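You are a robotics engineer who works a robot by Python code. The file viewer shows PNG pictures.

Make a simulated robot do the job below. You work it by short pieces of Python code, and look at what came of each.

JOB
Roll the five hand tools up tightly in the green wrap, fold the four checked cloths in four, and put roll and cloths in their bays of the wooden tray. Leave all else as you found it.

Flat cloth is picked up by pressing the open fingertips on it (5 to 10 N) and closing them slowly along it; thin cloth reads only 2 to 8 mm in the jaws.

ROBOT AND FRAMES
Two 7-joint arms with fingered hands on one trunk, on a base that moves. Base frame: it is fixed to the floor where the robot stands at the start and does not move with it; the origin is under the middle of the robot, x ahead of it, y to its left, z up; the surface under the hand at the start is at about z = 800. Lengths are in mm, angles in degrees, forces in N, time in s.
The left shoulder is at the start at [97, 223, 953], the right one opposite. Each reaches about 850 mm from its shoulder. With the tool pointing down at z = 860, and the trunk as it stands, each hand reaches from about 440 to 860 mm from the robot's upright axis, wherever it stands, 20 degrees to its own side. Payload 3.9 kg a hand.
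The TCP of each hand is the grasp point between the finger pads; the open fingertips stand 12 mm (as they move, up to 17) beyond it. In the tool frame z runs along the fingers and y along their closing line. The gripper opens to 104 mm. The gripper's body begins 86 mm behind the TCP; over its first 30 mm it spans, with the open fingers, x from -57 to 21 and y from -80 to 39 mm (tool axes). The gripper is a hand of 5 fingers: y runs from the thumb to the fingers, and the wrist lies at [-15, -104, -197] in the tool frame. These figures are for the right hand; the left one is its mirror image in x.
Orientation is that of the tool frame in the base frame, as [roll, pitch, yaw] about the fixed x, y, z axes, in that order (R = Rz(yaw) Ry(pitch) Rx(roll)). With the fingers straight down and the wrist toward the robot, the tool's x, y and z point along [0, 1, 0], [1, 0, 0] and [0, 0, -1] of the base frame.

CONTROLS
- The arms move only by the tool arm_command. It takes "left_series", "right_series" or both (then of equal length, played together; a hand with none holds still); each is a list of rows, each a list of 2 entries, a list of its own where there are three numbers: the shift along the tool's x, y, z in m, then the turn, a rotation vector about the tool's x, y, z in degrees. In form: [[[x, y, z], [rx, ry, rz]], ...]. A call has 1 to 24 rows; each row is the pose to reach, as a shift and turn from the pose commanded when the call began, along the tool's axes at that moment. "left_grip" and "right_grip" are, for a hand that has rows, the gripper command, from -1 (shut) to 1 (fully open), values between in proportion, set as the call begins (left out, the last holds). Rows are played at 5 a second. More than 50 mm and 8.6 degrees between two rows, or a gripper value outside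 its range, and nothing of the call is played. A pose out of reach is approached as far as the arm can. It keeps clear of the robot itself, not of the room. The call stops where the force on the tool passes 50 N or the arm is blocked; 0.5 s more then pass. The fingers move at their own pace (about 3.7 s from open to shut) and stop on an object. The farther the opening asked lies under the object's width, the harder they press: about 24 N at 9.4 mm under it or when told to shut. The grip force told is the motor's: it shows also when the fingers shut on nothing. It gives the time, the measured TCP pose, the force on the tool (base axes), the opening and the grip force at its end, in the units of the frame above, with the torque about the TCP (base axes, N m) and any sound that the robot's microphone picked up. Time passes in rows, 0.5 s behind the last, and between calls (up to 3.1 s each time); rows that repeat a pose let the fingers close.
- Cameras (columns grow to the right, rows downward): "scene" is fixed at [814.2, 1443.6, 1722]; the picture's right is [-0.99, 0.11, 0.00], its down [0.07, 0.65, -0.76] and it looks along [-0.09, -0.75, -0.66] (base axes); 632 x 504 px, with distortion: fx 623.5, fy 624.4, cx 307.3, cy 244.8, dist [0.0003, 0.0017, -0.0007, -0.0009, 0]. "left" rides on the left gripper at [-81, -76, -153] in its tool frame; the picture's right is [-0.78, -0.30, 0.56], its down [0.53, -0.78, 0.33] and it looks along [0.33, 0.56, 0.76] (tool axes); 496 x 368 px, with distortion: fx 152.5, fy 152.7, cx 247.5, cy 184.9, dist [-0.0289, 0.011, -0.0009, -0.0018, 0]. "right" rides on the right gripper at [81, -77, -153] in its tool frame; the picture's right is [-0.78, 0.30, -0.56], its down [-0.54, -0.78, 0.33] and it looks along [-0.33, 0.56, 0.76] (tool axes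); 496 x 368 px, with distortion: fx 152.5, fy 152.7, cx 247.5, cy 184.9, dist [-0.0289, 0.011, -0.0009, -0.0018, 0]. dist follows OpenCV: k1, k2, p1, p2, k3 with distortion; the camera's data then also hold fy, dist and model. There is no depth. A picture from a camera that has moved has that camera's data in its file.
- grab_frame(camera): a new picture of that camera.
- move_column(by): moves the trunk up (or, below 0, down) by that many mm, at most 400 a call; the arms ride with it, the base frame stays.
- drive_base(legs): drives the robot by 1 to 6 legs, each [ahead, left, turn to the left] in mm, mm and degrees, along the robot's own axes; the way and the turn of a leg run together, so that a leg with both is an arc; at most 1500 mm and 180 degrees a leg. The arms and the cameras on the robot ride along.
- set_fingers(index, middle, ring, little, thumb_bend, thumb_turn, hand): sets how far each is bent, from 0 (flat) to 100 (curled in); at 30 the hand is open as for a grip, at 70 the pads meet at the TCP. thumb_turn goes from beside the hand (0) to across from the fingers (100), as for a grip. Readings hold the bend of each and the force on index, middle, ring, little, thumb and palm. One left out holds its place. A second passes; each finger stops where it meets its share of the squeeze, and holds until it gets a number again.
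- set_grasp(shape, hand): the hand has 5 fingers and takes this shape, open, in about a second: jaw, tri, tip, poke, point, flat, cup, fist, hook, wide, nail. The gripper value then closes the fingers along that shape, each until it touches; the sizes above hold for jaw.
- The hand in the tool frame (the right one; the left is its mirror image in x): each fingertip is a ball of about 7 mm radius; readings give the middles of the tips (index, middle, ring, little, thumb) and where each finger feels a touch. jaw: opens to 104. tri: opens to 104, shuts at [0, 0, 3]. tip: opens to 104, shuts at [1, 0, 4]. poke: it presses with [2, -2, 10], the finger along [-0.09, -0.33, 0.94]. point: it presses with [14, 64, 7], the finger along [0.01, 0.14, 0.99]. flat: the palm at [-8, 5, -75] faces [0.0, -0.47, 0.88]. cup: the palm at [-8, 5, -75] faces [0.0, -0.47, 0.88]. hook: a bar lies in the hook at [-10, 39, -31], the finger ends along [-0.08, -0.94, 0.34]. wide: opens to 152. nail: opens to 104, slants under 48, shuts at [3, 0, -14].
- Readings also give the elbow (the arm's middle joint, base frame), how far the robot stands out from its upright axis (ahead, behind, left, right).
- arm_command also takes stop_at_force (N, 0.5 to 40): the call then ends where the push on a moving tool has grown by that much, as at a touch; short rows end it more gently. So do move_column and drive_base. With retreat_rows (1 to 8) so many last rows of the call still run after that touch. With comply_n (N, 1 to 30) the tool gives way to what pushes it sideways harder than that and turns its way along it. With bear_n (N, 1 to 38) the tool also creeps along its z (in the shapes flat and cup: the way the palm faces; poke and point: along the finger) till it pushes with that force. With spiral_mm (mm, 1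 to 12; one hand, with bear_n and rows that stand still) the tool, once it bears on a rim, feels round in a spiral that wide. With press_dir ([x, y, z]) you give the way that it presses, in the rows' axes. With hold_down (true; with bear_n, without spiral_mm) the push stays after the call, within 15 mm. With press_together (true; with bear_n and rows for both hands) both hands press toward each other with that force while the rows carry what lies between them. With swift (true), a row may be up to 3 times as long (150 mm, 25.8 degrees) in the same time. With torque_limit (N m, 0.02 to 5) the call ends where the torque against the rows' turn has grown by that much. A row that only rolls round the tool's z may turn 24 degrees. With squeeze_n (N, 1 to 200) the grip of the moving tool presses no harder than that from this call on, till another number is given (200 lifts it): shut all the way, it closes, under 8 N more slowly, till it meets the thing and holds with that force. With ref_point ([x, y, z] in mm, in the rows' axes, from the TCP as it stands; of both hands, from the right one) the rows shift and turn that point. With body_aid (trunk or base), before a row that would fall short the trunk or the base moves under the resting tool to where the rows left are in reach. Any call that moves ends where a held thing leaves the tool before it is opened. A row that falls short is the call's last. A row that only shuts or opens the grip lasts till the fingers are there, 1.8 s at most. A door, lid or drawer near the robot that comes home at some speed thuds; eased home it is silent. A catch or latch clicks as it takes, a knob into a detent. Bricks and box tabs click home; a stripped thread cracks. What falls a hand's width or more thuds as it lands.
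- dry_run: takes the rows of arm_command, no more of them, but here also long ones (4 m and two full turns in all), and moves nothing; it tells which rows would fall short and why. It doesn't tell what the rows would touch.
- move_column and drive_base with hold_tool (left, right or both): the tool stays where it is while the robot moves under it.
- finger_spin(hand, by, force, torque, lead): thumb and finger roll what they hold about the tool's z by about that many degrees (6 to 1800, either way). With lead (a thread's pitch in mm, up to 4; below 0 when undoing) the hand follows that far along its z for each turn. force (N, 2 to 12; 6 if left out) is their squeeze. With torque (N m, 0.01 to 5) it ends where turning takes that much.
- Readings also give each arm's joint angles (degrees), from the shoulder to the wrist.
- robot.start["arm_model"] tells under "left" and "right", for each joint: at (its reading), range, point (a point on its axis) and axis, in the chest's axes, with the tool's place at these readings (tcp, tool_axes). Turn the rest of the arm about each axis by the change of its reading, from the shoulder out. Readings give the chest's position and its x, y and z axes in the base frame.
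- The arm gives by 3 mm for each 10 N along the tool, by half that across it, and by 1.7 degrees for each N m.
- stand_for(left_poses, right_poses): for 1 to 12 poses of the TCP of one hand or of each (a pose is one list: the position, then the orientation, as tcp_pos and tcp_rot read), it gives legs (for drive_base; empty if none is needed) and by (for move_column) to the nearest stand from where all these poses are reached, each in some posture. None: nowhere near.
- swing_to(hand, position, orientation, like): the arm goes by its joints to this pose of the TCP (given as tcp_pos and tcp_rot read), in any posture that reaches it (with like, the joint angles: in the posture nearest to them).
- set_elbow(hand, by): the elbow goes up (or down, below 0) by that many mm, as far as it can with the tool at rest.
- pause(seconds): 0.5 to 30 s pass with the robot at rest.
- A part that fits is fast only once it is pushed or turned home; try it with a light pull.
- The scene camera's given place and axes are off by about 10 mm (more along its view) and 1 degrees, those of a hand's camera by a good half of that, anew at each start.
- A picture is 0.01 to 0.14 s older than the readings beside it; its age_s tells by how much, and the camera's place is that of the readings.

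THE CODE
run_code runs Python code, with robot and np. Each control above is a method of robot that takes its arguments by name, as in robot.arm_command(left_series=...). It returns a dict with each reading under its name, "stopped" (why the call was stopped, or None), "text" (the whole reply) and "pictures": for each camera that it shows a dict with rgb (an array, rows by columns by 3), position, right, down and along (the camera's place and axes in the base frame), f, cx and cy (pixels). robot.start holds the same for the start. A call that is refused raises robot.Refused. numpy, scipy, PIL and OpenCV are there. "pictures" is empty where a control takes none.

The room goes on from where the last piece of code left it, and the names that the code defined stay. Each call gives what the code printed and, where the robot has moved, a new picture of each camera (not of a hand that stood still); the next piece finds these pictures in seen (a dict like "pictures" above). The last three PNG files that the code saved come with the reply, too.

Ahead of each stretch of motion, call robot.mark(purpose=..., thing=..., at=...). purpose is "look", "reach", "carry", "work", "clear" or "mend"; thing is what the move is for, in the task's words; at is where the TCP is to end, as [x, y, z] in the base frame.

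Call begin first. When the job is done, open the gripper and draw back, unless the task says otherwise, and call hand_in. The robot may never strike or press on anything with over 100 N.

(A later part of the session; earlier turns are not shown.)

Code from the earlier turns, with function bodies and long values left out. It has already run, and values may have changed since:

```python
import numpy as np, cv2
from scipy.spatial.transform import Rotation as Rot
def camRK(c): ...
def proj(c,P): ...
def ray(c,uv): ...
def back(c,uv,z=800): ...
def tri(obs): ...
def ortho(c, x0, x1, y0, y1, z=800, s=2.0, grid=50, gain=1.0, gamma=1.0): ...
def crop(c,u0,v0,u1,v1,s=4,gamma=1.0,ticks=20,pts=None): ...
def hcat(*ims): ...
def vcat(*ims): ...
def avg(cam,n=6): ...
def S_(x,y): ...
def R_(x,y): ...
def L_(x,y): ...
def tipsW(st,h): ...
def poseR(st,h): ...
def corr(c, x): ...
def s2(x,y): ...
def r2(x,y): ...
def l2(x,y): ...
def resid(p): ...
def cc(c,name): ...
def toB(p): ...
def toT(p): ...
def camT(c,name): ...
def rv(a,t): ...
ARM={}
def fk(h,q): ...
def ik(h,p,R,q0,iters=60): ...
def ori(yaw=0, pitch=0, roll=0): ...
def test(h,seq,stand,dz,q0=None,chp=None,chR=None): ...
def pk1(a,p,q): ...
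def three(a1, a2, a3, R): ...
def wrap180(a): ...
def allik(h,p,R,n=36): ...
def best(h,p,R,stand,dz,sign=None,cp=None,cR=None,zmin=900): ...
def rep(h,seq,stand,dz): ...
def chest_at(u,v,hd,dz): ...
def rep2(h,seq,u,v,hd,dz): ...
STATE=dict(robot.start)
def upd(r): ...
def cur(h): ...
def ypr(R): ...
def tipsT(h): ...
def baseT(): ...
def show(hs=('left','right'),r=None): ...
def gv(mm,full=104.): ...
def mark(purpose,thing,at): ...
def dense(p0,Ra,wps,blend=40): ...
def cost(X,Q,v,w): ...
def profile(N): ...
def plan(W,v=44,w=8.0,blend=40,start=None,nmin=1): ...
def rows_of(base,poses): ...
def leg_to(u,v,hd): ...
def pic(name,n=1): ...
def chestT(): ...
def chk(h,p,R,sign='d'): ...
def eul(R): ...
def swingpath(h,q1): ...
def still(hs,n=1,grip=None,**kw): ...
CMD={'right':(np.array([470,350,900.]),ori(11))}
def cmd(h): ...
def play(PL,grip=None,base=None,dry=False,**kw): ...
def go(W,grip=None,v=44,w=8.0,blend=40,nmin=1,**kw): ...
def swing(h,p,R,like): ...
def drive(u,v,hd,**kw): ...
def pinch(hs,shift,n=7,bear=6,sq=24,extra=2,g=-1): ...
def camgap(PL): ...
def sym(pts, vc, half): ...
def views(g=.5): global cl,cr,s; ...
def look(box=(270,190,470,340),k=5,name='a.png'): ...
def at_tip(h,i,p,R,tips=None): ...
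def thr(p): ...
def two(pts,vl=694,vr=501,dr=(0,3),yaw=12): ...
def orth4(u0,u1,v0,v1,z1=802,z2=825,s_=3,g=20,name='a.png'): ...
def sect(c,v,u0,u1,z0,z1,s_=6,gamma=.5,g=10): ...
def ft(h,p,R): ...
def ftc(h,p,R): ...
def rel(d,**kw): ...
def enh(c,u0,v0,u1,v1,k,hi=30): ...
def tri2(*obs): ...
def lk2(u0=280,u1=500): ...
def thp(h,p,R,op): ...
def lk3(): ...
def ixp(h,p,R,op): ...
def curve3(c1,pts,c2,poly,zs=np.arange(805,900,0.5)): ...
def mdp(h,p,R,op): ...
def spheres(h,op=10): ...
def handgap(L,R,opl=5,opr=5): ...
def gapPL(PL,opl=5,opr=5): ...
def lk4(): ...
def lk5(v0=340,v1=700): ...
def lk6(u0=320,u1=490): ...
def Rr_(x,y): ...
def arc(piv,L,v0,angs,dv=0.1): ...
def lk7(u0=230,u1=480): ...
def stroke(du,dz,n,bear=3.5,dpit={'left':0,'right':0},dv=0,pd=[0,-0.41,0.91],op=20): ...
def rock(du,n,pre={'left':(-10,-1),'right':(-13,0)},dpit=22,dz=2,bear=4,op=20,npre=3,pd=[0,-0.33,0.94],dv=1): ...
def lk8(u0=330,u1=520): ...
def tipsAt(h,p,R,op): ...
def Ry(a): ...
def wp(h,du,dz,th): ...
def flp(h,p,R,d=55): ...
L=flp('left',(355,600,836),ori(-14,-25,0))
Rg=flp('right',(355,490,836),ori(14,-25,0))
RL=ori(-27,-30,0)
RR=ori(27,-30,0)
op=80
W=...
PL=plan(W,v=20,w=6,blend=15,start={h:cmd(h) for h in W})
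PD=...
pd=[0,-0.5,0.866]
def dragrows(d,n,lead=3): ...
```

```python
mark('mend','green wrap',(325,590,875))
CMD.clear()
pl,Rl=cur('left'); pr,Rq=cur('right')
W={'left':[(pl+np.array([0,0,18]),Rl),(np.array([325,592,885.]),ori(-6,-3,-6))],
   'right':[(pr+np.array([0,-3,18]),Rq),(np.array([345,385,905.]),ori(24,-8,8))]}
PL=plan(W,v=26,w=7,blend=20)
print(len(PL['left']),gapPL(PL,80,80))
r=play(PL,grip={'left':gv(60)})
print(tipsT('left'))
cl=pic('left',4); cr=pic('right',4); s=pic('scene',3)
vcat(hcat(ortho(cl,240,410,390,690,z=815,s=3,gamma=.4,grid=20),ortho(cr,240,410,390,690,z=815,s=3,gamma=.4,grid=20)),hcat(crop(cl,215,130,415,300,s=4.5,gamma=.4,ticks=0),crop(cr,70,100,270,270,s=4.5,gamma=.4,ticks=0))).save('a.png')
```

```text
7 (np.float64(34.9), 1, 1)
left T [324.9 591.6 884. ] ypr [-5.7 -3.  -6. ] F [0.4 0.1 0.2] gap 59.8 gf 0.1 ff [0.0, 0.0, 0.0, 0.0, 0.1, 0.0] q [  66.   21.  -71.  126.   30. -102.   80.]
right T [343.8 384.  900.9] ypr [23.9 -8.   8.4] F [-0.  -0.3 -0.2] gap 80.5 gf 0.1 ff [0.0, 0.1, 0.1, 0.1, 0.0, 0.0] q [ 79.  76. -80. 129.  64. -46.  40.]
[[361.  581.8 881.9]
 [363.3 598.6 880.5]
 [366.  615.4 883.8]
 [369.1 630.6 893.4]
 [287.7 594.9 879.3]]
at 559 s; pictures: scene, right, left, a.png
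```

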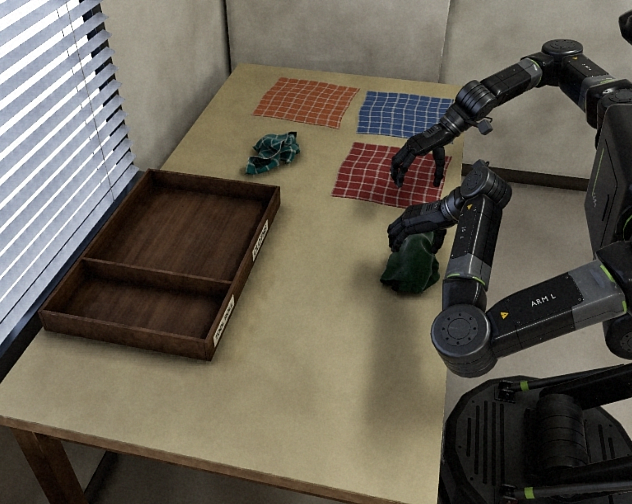

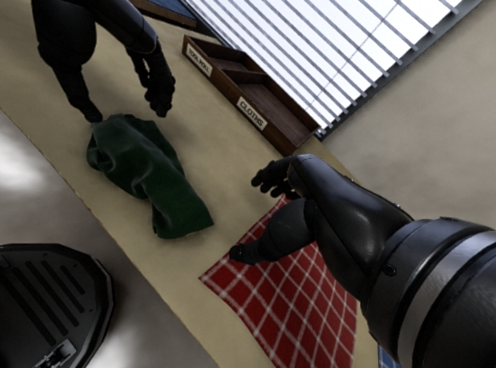

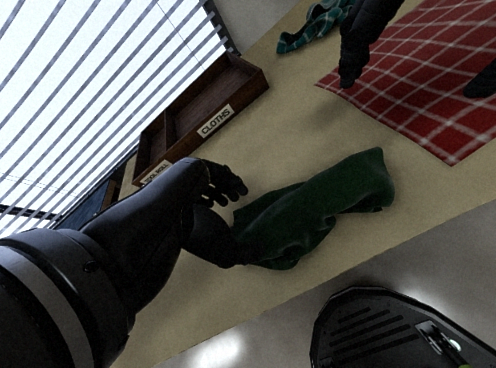

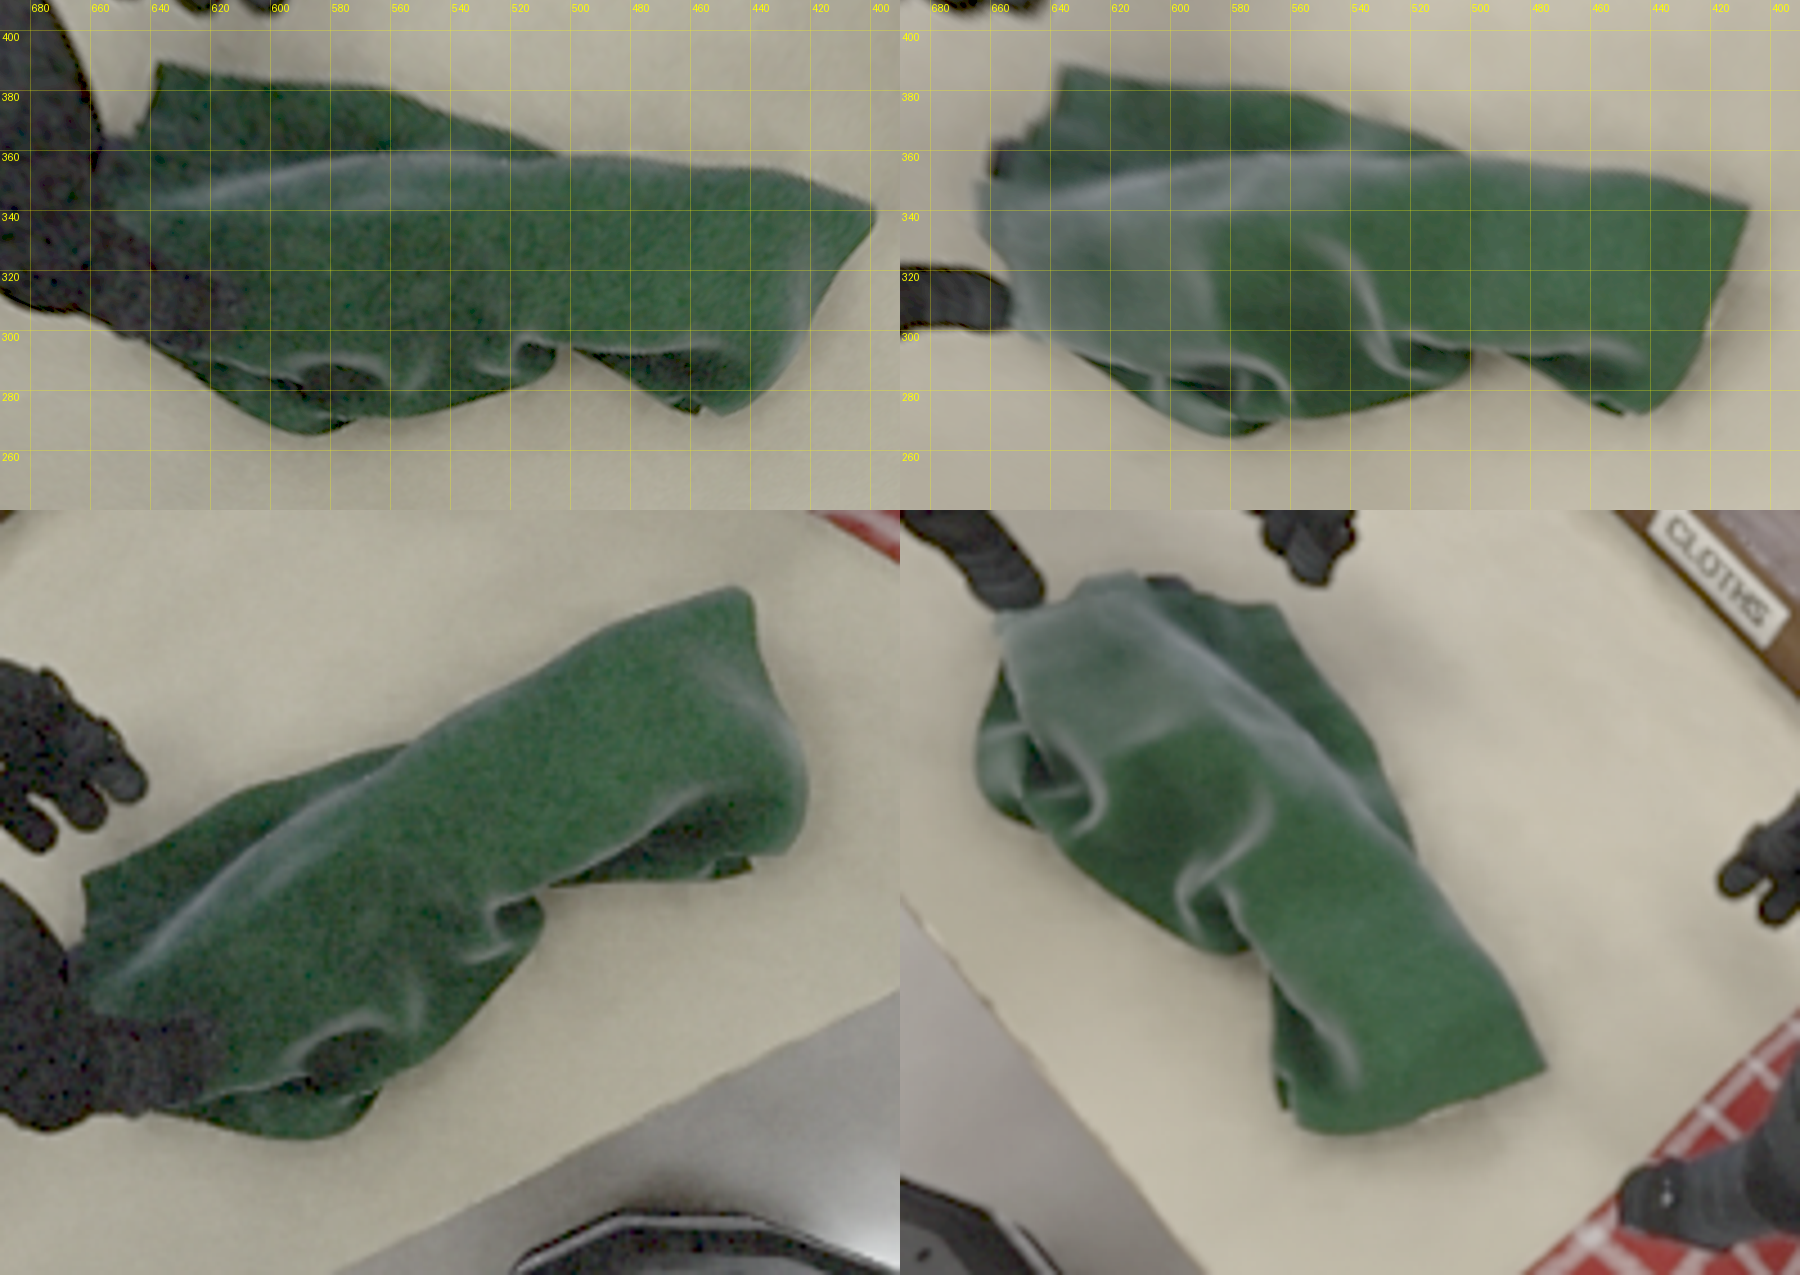

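```python
mark('mend','green wrap',(262,595,830))
Rl=ori(-4,0,-12)
p,_=mdp('left',(339,602,838),Rl,60)
PL=plan({'left':[(p+np.array([6,0,14]),Rl),(p,Rl)]},v=18,w=6,blend=10,start={'left':cmd('left')})
PD=plan({'left':[(p+np.array([-42,0,-10]),Rl)]},v=8,start={'left':PL['left'][-1]})
r=play({'left':PL['left']+PD['left']},dry=True); print(chk('left',*PD['left'][-1]))
if 'every row is in reach' in r['text']:
    r=play(PL); print(tipsT('left'))
    CMD.clear()
    r=still(['left'],5,bear_n=2); print(tipsT('left'))
    lk7(230,430)
```

```text
dry 11 every row is in reach
left fingertips at the last pose, as now bent (base frame): [[462.0, 465.0, 830.0], [468.0, 480.0, 826.0], [475.0, 496.0, 827.0], [483.0, 510.0, 836.0], [394.0, 498.0, 830.0]]
(9, array([ 71.,  27., -90., 134.,  29., -93., 102.]), array([222., 952., 995.]))
left T [301.1 593.7 843.3] ypr [ -3.9  -0.2 -11.8] F [-0.   0.4  0.6] gap 59.8 gf 0.0 ff [0.0, 0.1, 0.1, 0.0, 0.1, 0.0] q [ 58.  25. -72. 128.  26. -96.  84.]
[[337.3 584.7 840.1]
 [339.  601.3 836.9]
 [341.4 618.5 838.4]
 [344.5 634.6 846.4]
 [263.6 595.5 840.5]]
left T [300.7 593.2 839.6] ypr [ -3.9  -0.3 -11.8] F [0.  0.3 0.3] gap 59.8 gf 0.0 ff [0.0, 0.0, 0.0, 0.0, 0.0, 0.1] q [ 58.  25. -72. 128.  26. -96.  84.]
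[[336.9 584.1 836.5]
 [338.7 600.8 833.3]
 [341.  617.9 834.8]
 [344.2 634.  842.7]
 [263.3 595.1 836.7]]
at 562 s; pictures: scene, left, a.png
```

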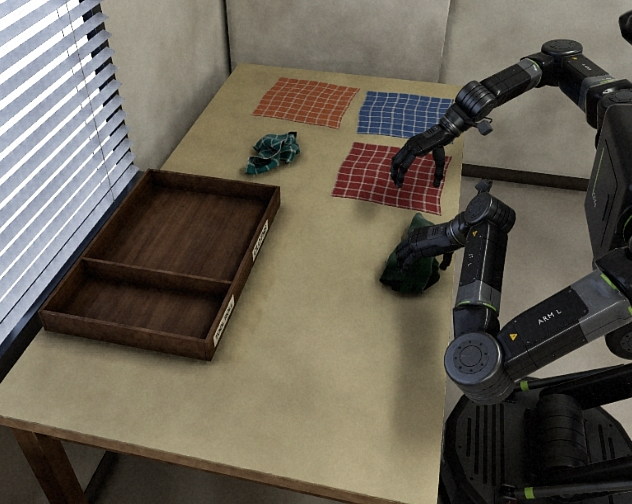

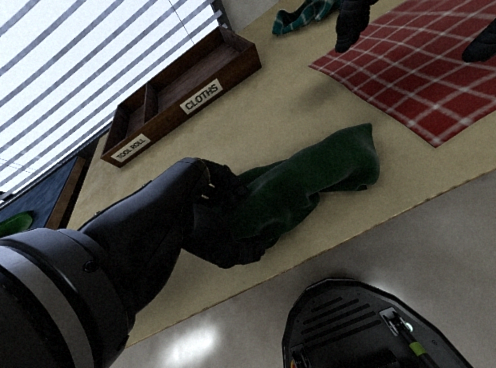

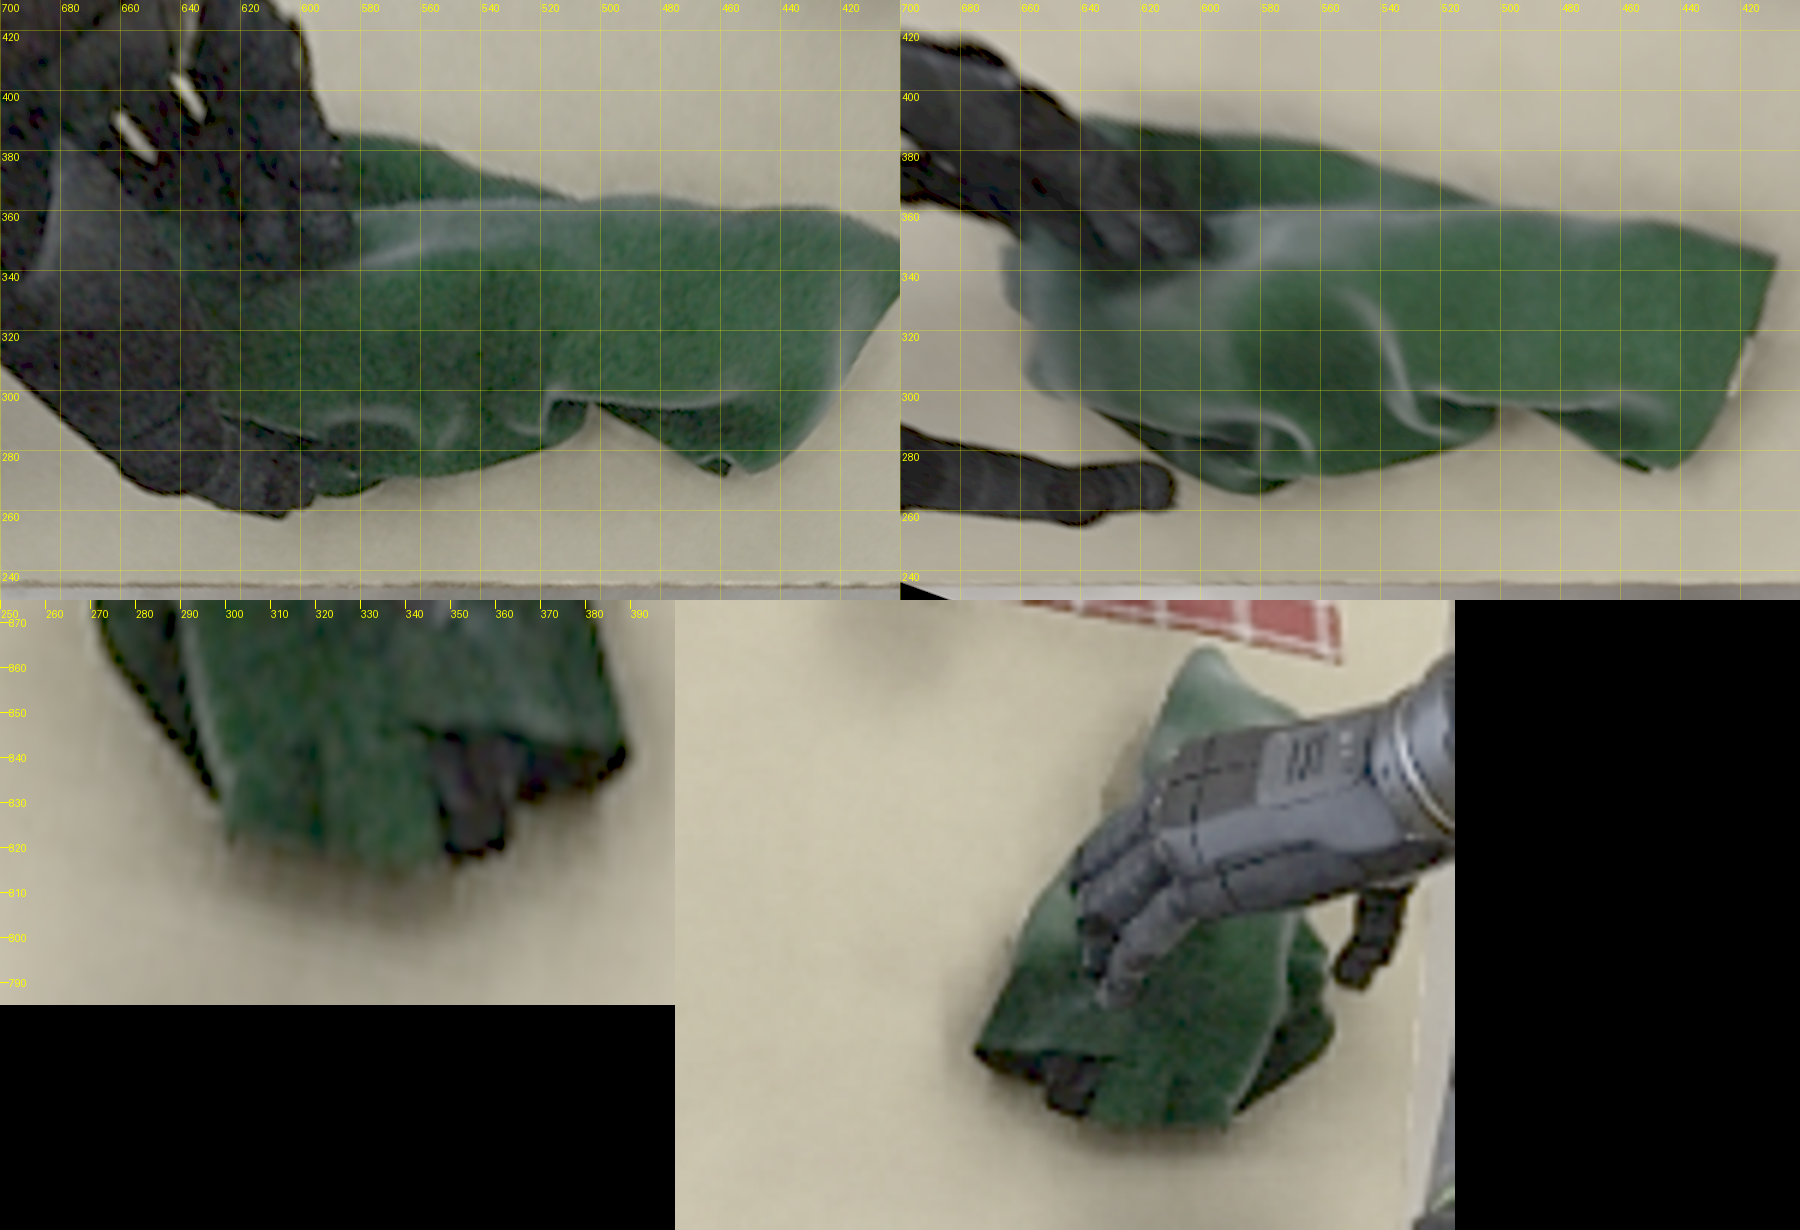

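```python
p,R=cur('left')
rows=[(p+np.array([0,0,-1.2*(i+1)]),R) for i in range(3)]
rows+=[(p+np.array([-38*f,0,-3.6]),R) for f in profile(9)[0]]
r=play({'left':rows},bear_n=2.2); print(tipsT('left'))
lk7(230,430)
```

```text
left T [262.5 592.  831.3] ypr [ -3.9  -0.3 -11.8] F [0.6 0.3 1.4] gap 59.8 gf 0.0 ff [0.0, 0.0, 0.0, 0.1, 0.0, 0.0] q [  55.   24.  -75.  134.   21. -100.   88.]
[[298.7 583.  828.2]
 [300.5 599.6 825. ]
 [302.8 616.7 826.5]
 [306.  632.8 834.4]
 [225.1 593.9 828.4]]
at 565 s; pictures: scene, left, a.png
```

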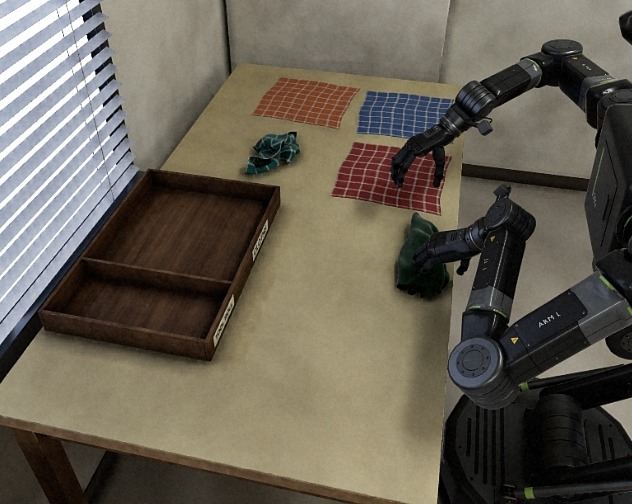

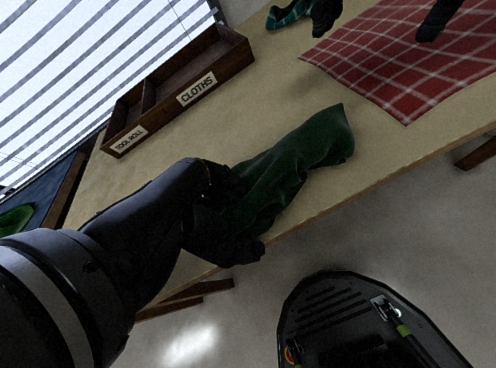

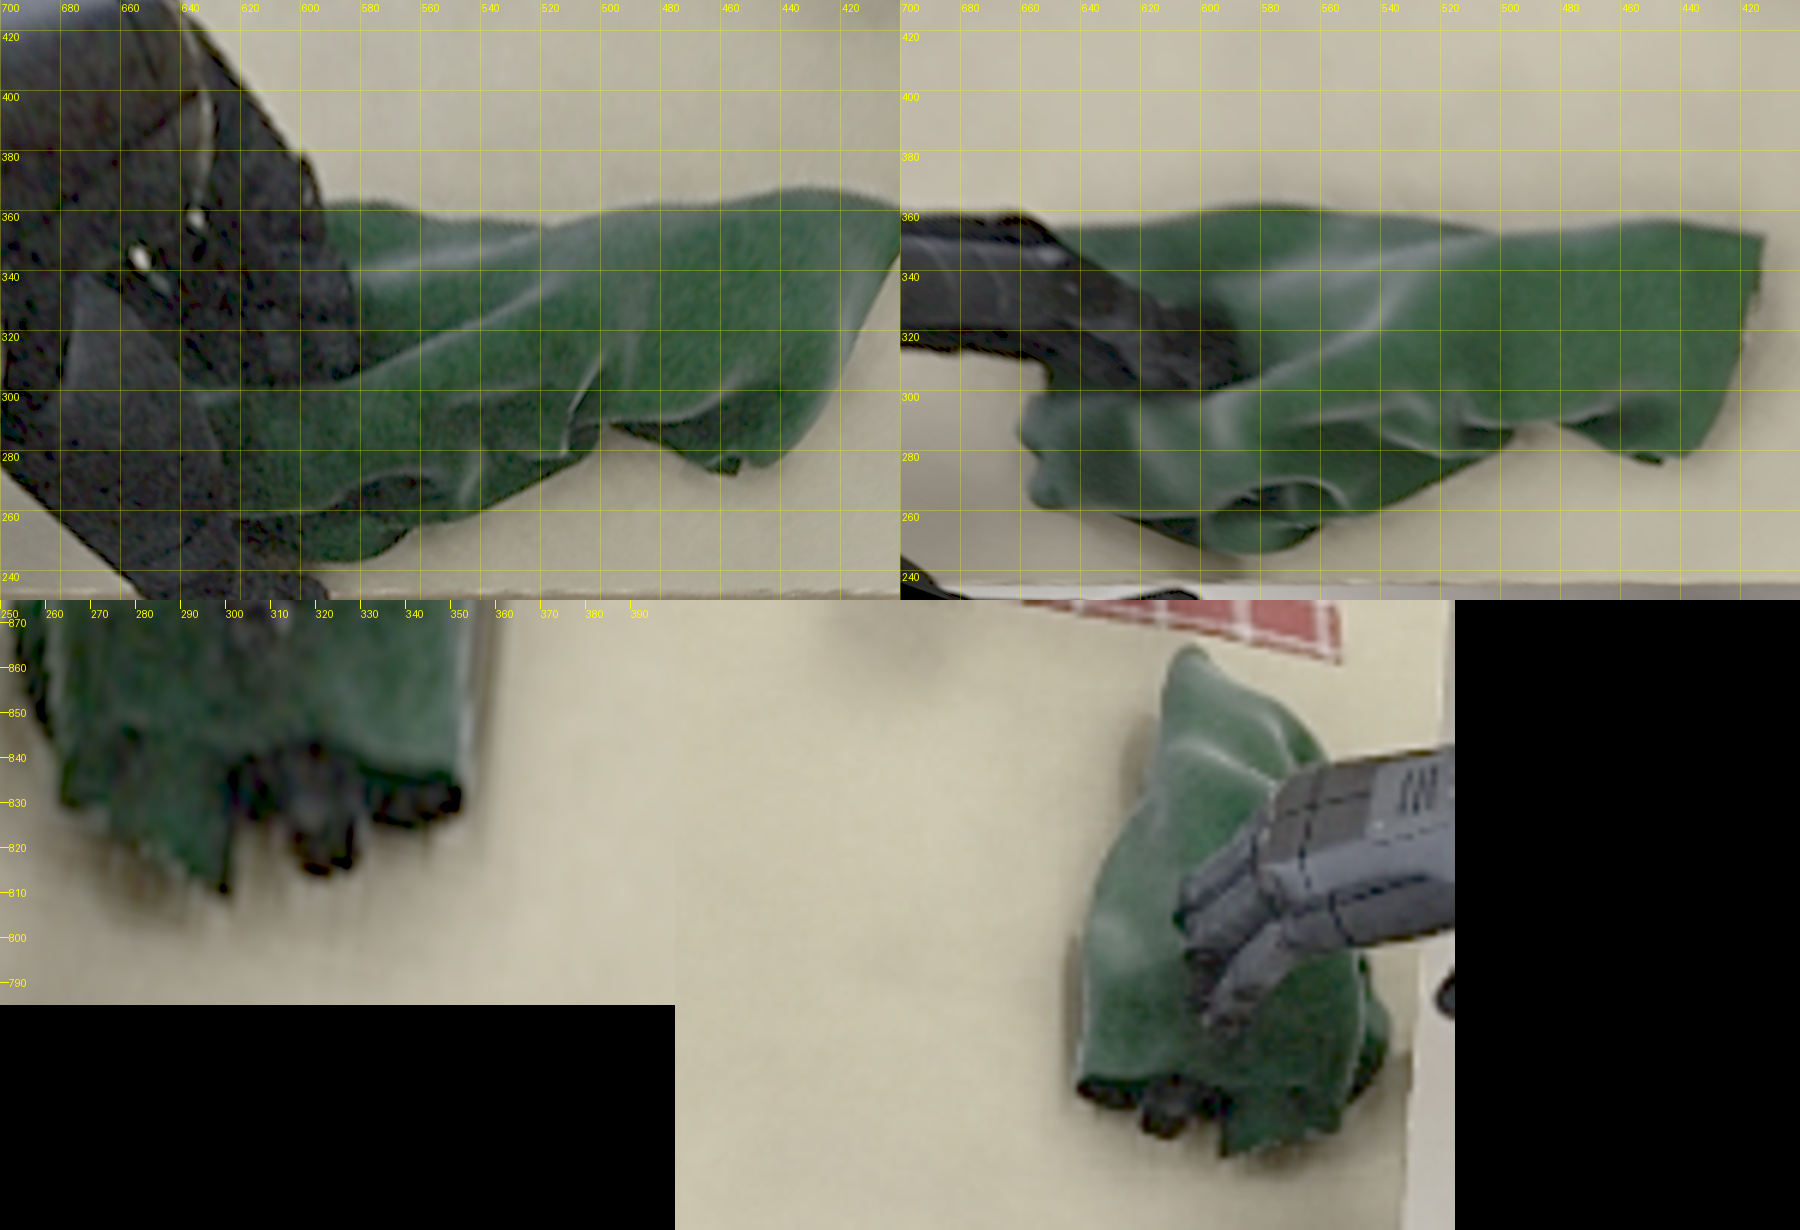

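```python
mark('mend','tool roll',(318,560,875))
CMD.clear()
pl,Rl=cur('left'); pr,Rq=cur('right')
RG=ori(8,-1.5,5)
W={'left':[(pl+np.array([4,3,30]),Rl),(np.array([330,700,900.]),ori(-20,-8,-10)),(np.array([380,790,910.]),ori(-28,-10,-10))],
   'right':[(np.array([335,440,900.]),ori(18,-5,6)),(np.array([320,520,890.]),ori(11,-2,5)),(np.array([318,562,872.]),RG)]}
PL=plan(W,v=30,w=7,blend=25)
print(len(PL['left']),gapPL(PL,60,84))
PD=plan({'right':[(np.array([318,562,816.]),RG)]},v=14,start={'right':PL['right'][-1]}); PD['left']=[PL['left'][-1]]*len(PD['right'])
r=play({h:PL[h]+PD[h] for h in PL},dry=True); print(chk('right',*PD['right'][-1]))
if 'every row is in reach' in r['text'] and gapPL(PL,60,84)[0]>15:
    r=play(PL,grip={'right':gv(86)}); print(tipsT('right'))
    cl=pic('left',3); cr=pic('right',3); s=pic('scene',3)
    vcat(hcat(ortho(cl,225,400,390,690,z=815,s=3,gamma=.4,grid=20),ortho(cr,225,400,390,690,z=815,s=3,gamma=.4,grid=20)),hcat(ortho(s,225,400,390,690,z=815,s=3,gamma=.4,grid=20),crop(s,370,190,480,310,s=5,gamma=.45,ticks=0))).save('a.png')
```

```text
11 (np.float64(91.7), 34, 34)
dry 17 every row is in reach
left fingertips at the last pose, as now bent (base frame): [[627.0, 603.0, 913.0], [639.0, 615.0, 910.0], [652.0, 626.0, 911.0], [664.0, 637.0, 920.0], [580.0, 660.0, 900.0]]
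right fingertips at the last pose, as now bent (base frame): [[524.0, 433.0, 814.0], [521.0, 417.0, 813.0], [519.0, 399.0, 815.0], [517.0, 383.0, 829.0], [430.0, 444.0, 812.0]]
(17, array([ 109.,   22., -127.,  126.,   37.,  -64.,  119.]), array([ 251.,  264., 1175.]))
left T [380.2 789.7 908.5] ypr [-27.8  -9.9 -10.2] F [-0.3  0.   0.2] gap 59.8 gf 0.1 ff [0.0, 0.0, 0.1, 0.1, 0.1, 0.1] q [ 60.  66. -55. 121.  68. -52.  28.]
right T [319.3 560.9 871.9] ypr [ 8.  -1.6  4.8] F [-0.2 -0.5 -0.1] gap 86.4 gf 0.1 ff [0.1, 0.0, 0.1, 0.1, 0.0, 0.0] q [ 79.  34. -85. 130.  39. -89.  87.]
[[367.6 574.  869.3]
 [370.7 556.8 867.9]
 [372.6 540.7 871.3]
 [376.3 524.7 885.5]
 [269.1 553.8 867.7]]
at 568 s; pictures: scene, right, left, a.png
```

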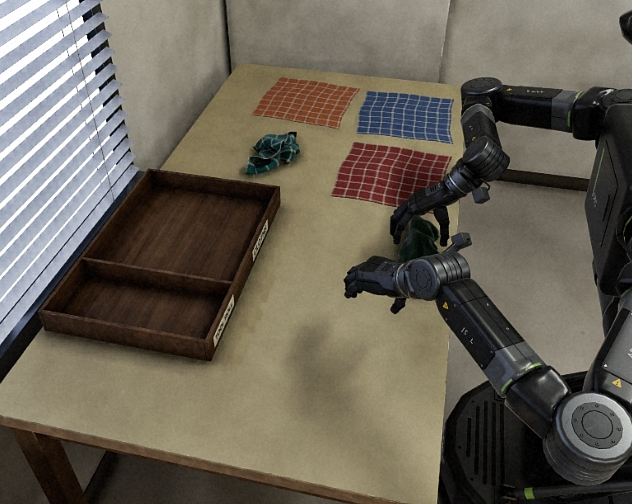

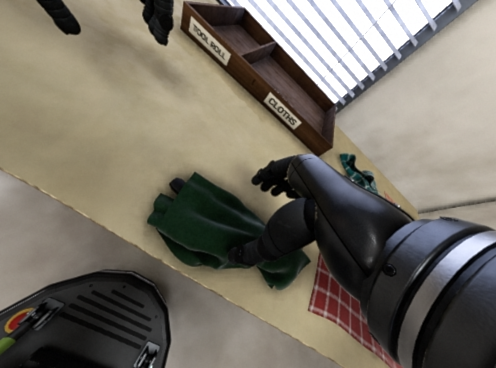

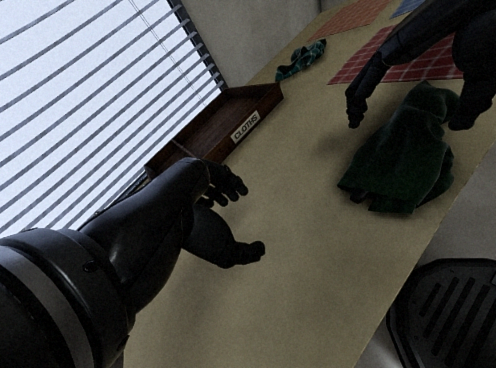

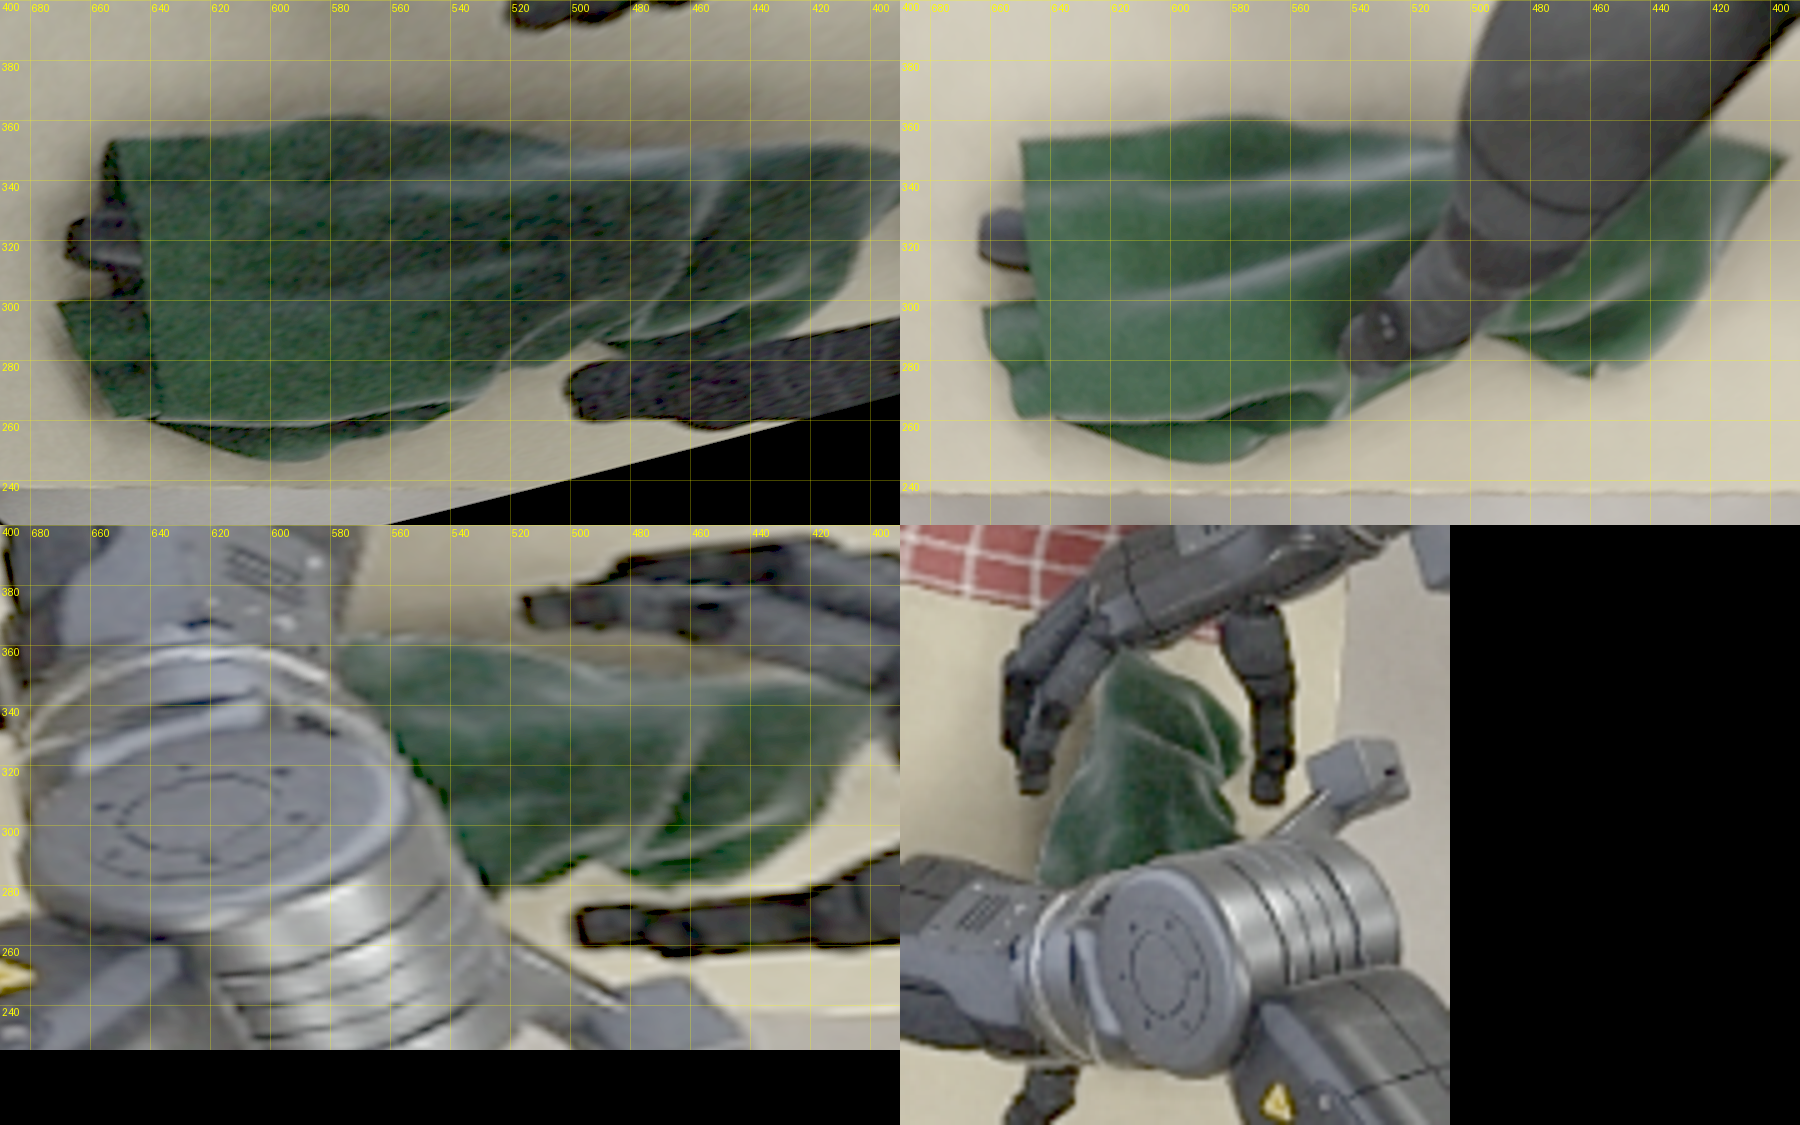

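```python
mark('mend','tool roll',(318,562,816))
r=go({'right':[(np.array([318,562,815.5]),RG)]},v=14,stop_at_force=5)
print(r['stopped']); print(tipsT('right'))
if not r['stopped']:
    r=still(['right'],9,{'right':-1},squeeze_n=8); print(tipsT('right'))
cl=pic('left',3); cr=pic('right',3); s=pic('scene',3)
vcat(hcat(ortho(cl,225,400,390,690,z=815,s=3,gamma=.4,grid=20),ortho(cr,225,400,390,690,z=815,s=3,gamma=.4,grid=20)),hcat(crop(cl,320,60,480,230,s=4.5,gamma=.4,ticks=0),crop(cr,110,130,350,320,s=4,gamma=.4,ticks=0))).save('a.png')
```

```text
right T [318.9 561.4 815.6] ypr [ 8.1 -1.6  4.8] F [-0.  -0.5  1.1] gap 86.4 gf 0.1 ff [0.1, 0.0, 0.0, 0.0, 0.0, 0.0] q [ 74.  34. -90. 127.  30. -84.  88.]
None
[[367.2 574.6 813. ]
 [370.3 557.4 811.6]
 [372.3 541.3 815. ]
 [376.  525.3 829.2]
 [268.7 554.3 811.4]]
right T [319.  561.4 817.6] ypr [ 8.  -1.6  4.8] F [-0.2 -0.9  4.3] gap 11.9 gf 8.0 ff [0.0, 0.0, 0.0, 0.0, 0.1, 0.0] q [ 74.  34. -90. 127.  30. -84.  88.]
[[320.1 568.7 814.1]
 [318.3 550.3 811.9]
 [323.2 533.5 813.9]
 [380.  524.8 834.7]
 [287.5 557.4 813.7]]
at 576 s; pictures: scene, right, a.png
```

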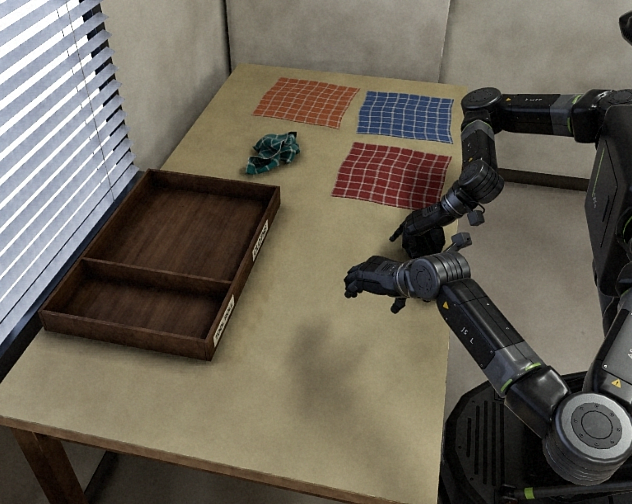

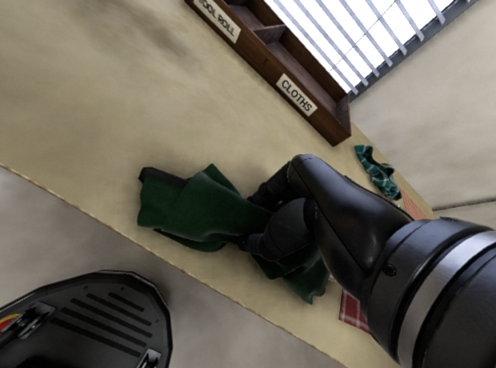

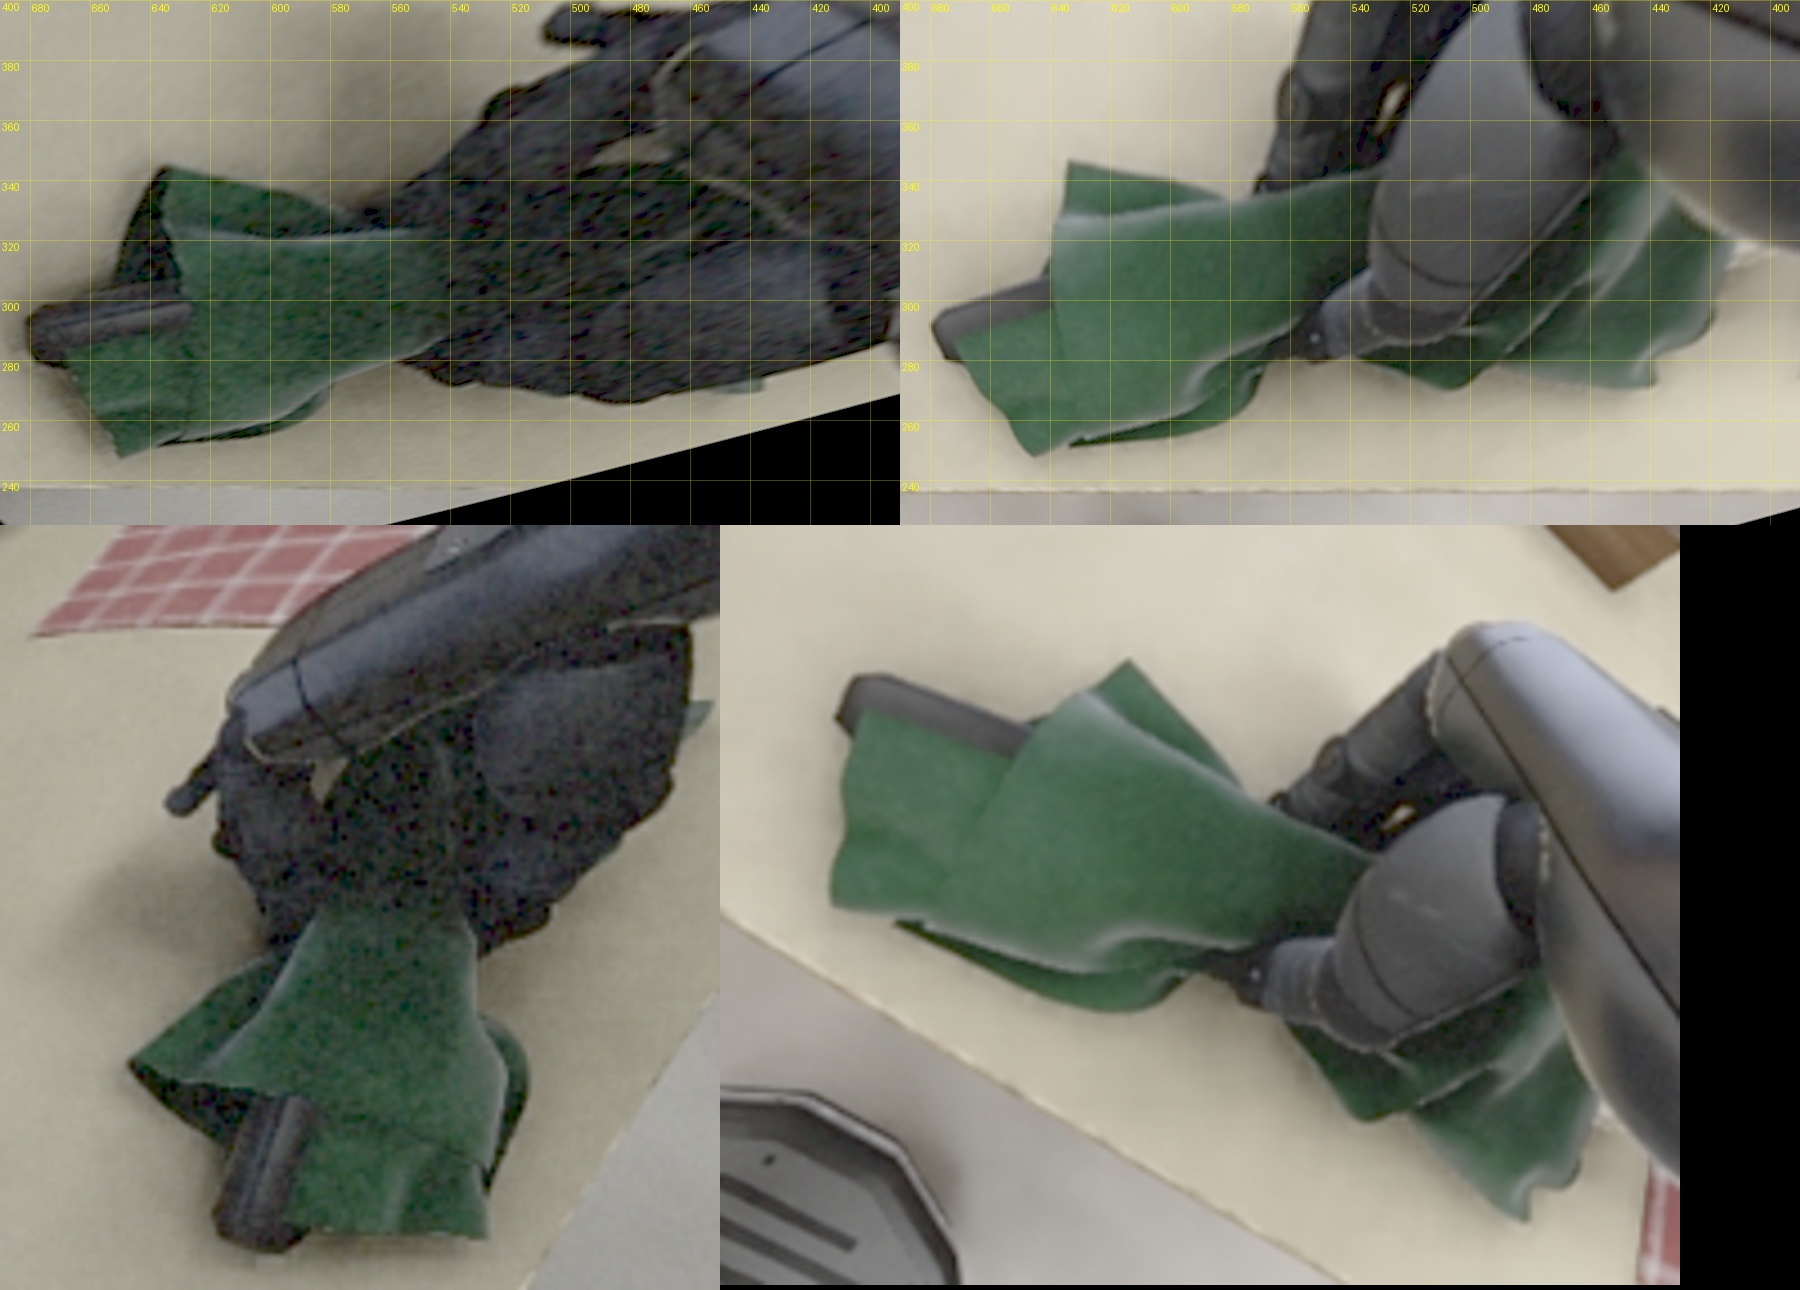

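```python
print({k:robot.start[k] for k in ('chest position','chest axes','trunk travel left (down, up)','stands out')})
print(STATE['chest position'],STATE['chest axes'])
m=ARM['left']; print(m['S'],m['wt'],m['d4'].max())
for h,sg in (('left',-1),('right',1)):
  for yaw,roll in ((90,0),(90,8),(90,15),(75,8),(0,0)):
    for dz in (0,140):
      for hd in (0,-25*(-sg)):
        # farthest u reachable with base at u=42, best lateral
        bu=None
        for u in range(1000,600,-10):
            ok=False
            for dv in range(-300,301,100):
                cp,cR=chest_at(42,843+dv,hd,dz)
                b=best(h,(u,843,822),ori(sg*yaw,0,sg*roll),None,None,None,cp,cR)
                if b is not None and b[1]>8: ok=(dv,int(b[1])); break
            if ok: bu=(u,ok); break
        print(h,yaw,roll,dz,hd,bu)
```

```text
{'chest position': [61.5, 2.0, 964.8], 'chest axes': [[0.9506, -0.0006, -0.3104], [0.0, 1.0, -0.0021], [0.3104, 0.002, 0.9506]], 'trunk travel left (down, up)': [-93.0, 298.0], 'stands out': [580.0, 450.0, 620.0, 330.0]}
[99.3, 599.2, 1117.9] [[0.9471, -0.3078, -0.0912], [0.309, 0.9511, -0.0009], [0.087, -0.0274, 0.9958]]
[ 37.7 221.    0.6] [  15.  -104.4 -197.2] 631.1427920628639
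left 90 0 0 0 (680, (-200, 14))
left 90 0 0 -25 (770, (-100, 23))
left 90 0 140 0 (640, (-200, 17))
left 90 0 140 -25 (730, (-100, 24))
left 90 8 0 0 (650, (-200, 18))
left 90 8 0 -25 (740, (-100, 25))
left 90 8 140 0 (610, (-200, 18))
left 90 8 140 -25 (710, (-100, 11))
left 90 15 0 0 (630, (-100, 19))
left 90 15 0 -25 (720, (-100, 20))
left 90 15 140 0 None
left 90 15 140 -25 (680, (-100, 19))
left 75 8 0 0 (680, (-200, 13))
left 75 8 0 -25 (770, (-100, 23))
left 75 8 140 0 (640, (-200, 14))
left 75 8 140 -25 (730, (-100, 24))
left 0 0 0 0 (800, (-200, 22))
left 0 0 0 -25 (890, (-200, 22))
left 0 0 140 0 (760, (-300, 12))
left 0 0 140 -25 (850, (-200, 23))
right 90 0 0 0 (680, (100, 22))
right 90 0 0 25 (770, (0, 16))
right 90 0 140 0 (640, (100, 24))
right 90 0 140 25 (740, (100, 8))
right 90 8 0 0 (650, (100, 24))
right 90 8 0 25 (750, (100, 9))
right 90 8 140 0 (620, (100, 8))
right 90 8 140 25 (710, (100, 12))
right 90 15 0 0 (630, (100, 19))
right 90 15 0 25 (720, (0, 11))
right 90 15 140 0 None
right 90 15 140 25 (680, (100, 19))
right 75 8 0 0 (680, (100, 23))
right 75 8 0 25 (770, (0, 18))
right 75 8 140 0 (640, (100, 23))
right 75 8 140 25 (730, (0, 19))
right 0 0 0 0 (800, (200, 22))
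right 0 0 0 25 (890, (100, 17))
right 0 0 140 0 (760, (200, 23))
right 0 0 140 25 (850, (100, 19))
at 576 s; pictures: none, as the robot has not moved
```

```python
mark('mend','tool roll',(385,575,882))
CMD.clear()
p,R=cur('right')
def Rx(a): return Rot.from_euler('x',a,degrees=True).as_matrix()
def Rz(a): return Rot.from_euler('z',a,degrees=True).as_matrix()
W={'right':[(p+np.array([12,0,22]),Rx(3)@R),(p+np.array([66,14,66]),Rz(-4)@Rx(5)@R)]}
PL=plan(W,v=13,w=5,blend=15)
print(len(PL['right']),gapPL(PL,60,12))
r=play(PL); print(r['stopped']); print(tipsT('right'))
cl=pic('left',3); cr=pic('right',3); s=pic('scene',3)
vcat(hcat(crop(cl,260,30,480,230,s=4,gamma=.4,ticks=0),crop(cr,110,130,350,330,s=4,gamma=.4,ticks=0))).save('a.png')
```

```text
9 (np.float64(128.5), 34, 34)
right T [385.4 575.3 881.4] ypr [ 3.7 -2.3  9.9] F [-0.1 -0.1 -2.6] gap 10.1 gf 7.6 ff [0.0, 0.0, 0.1, 0.1, 0.0, 0.1] q [ 80.  32. -82. 118.  41. -81.  85.]
None
[[383.7 582.2 879.1]
 [383.9 564.8 874.7]
 [387.5 547.6 875.2]
 [443.6 533.1 895.1]
 [357.1 573.2 877.6]]
at 579 s; pictures: scene, right, a.png
```

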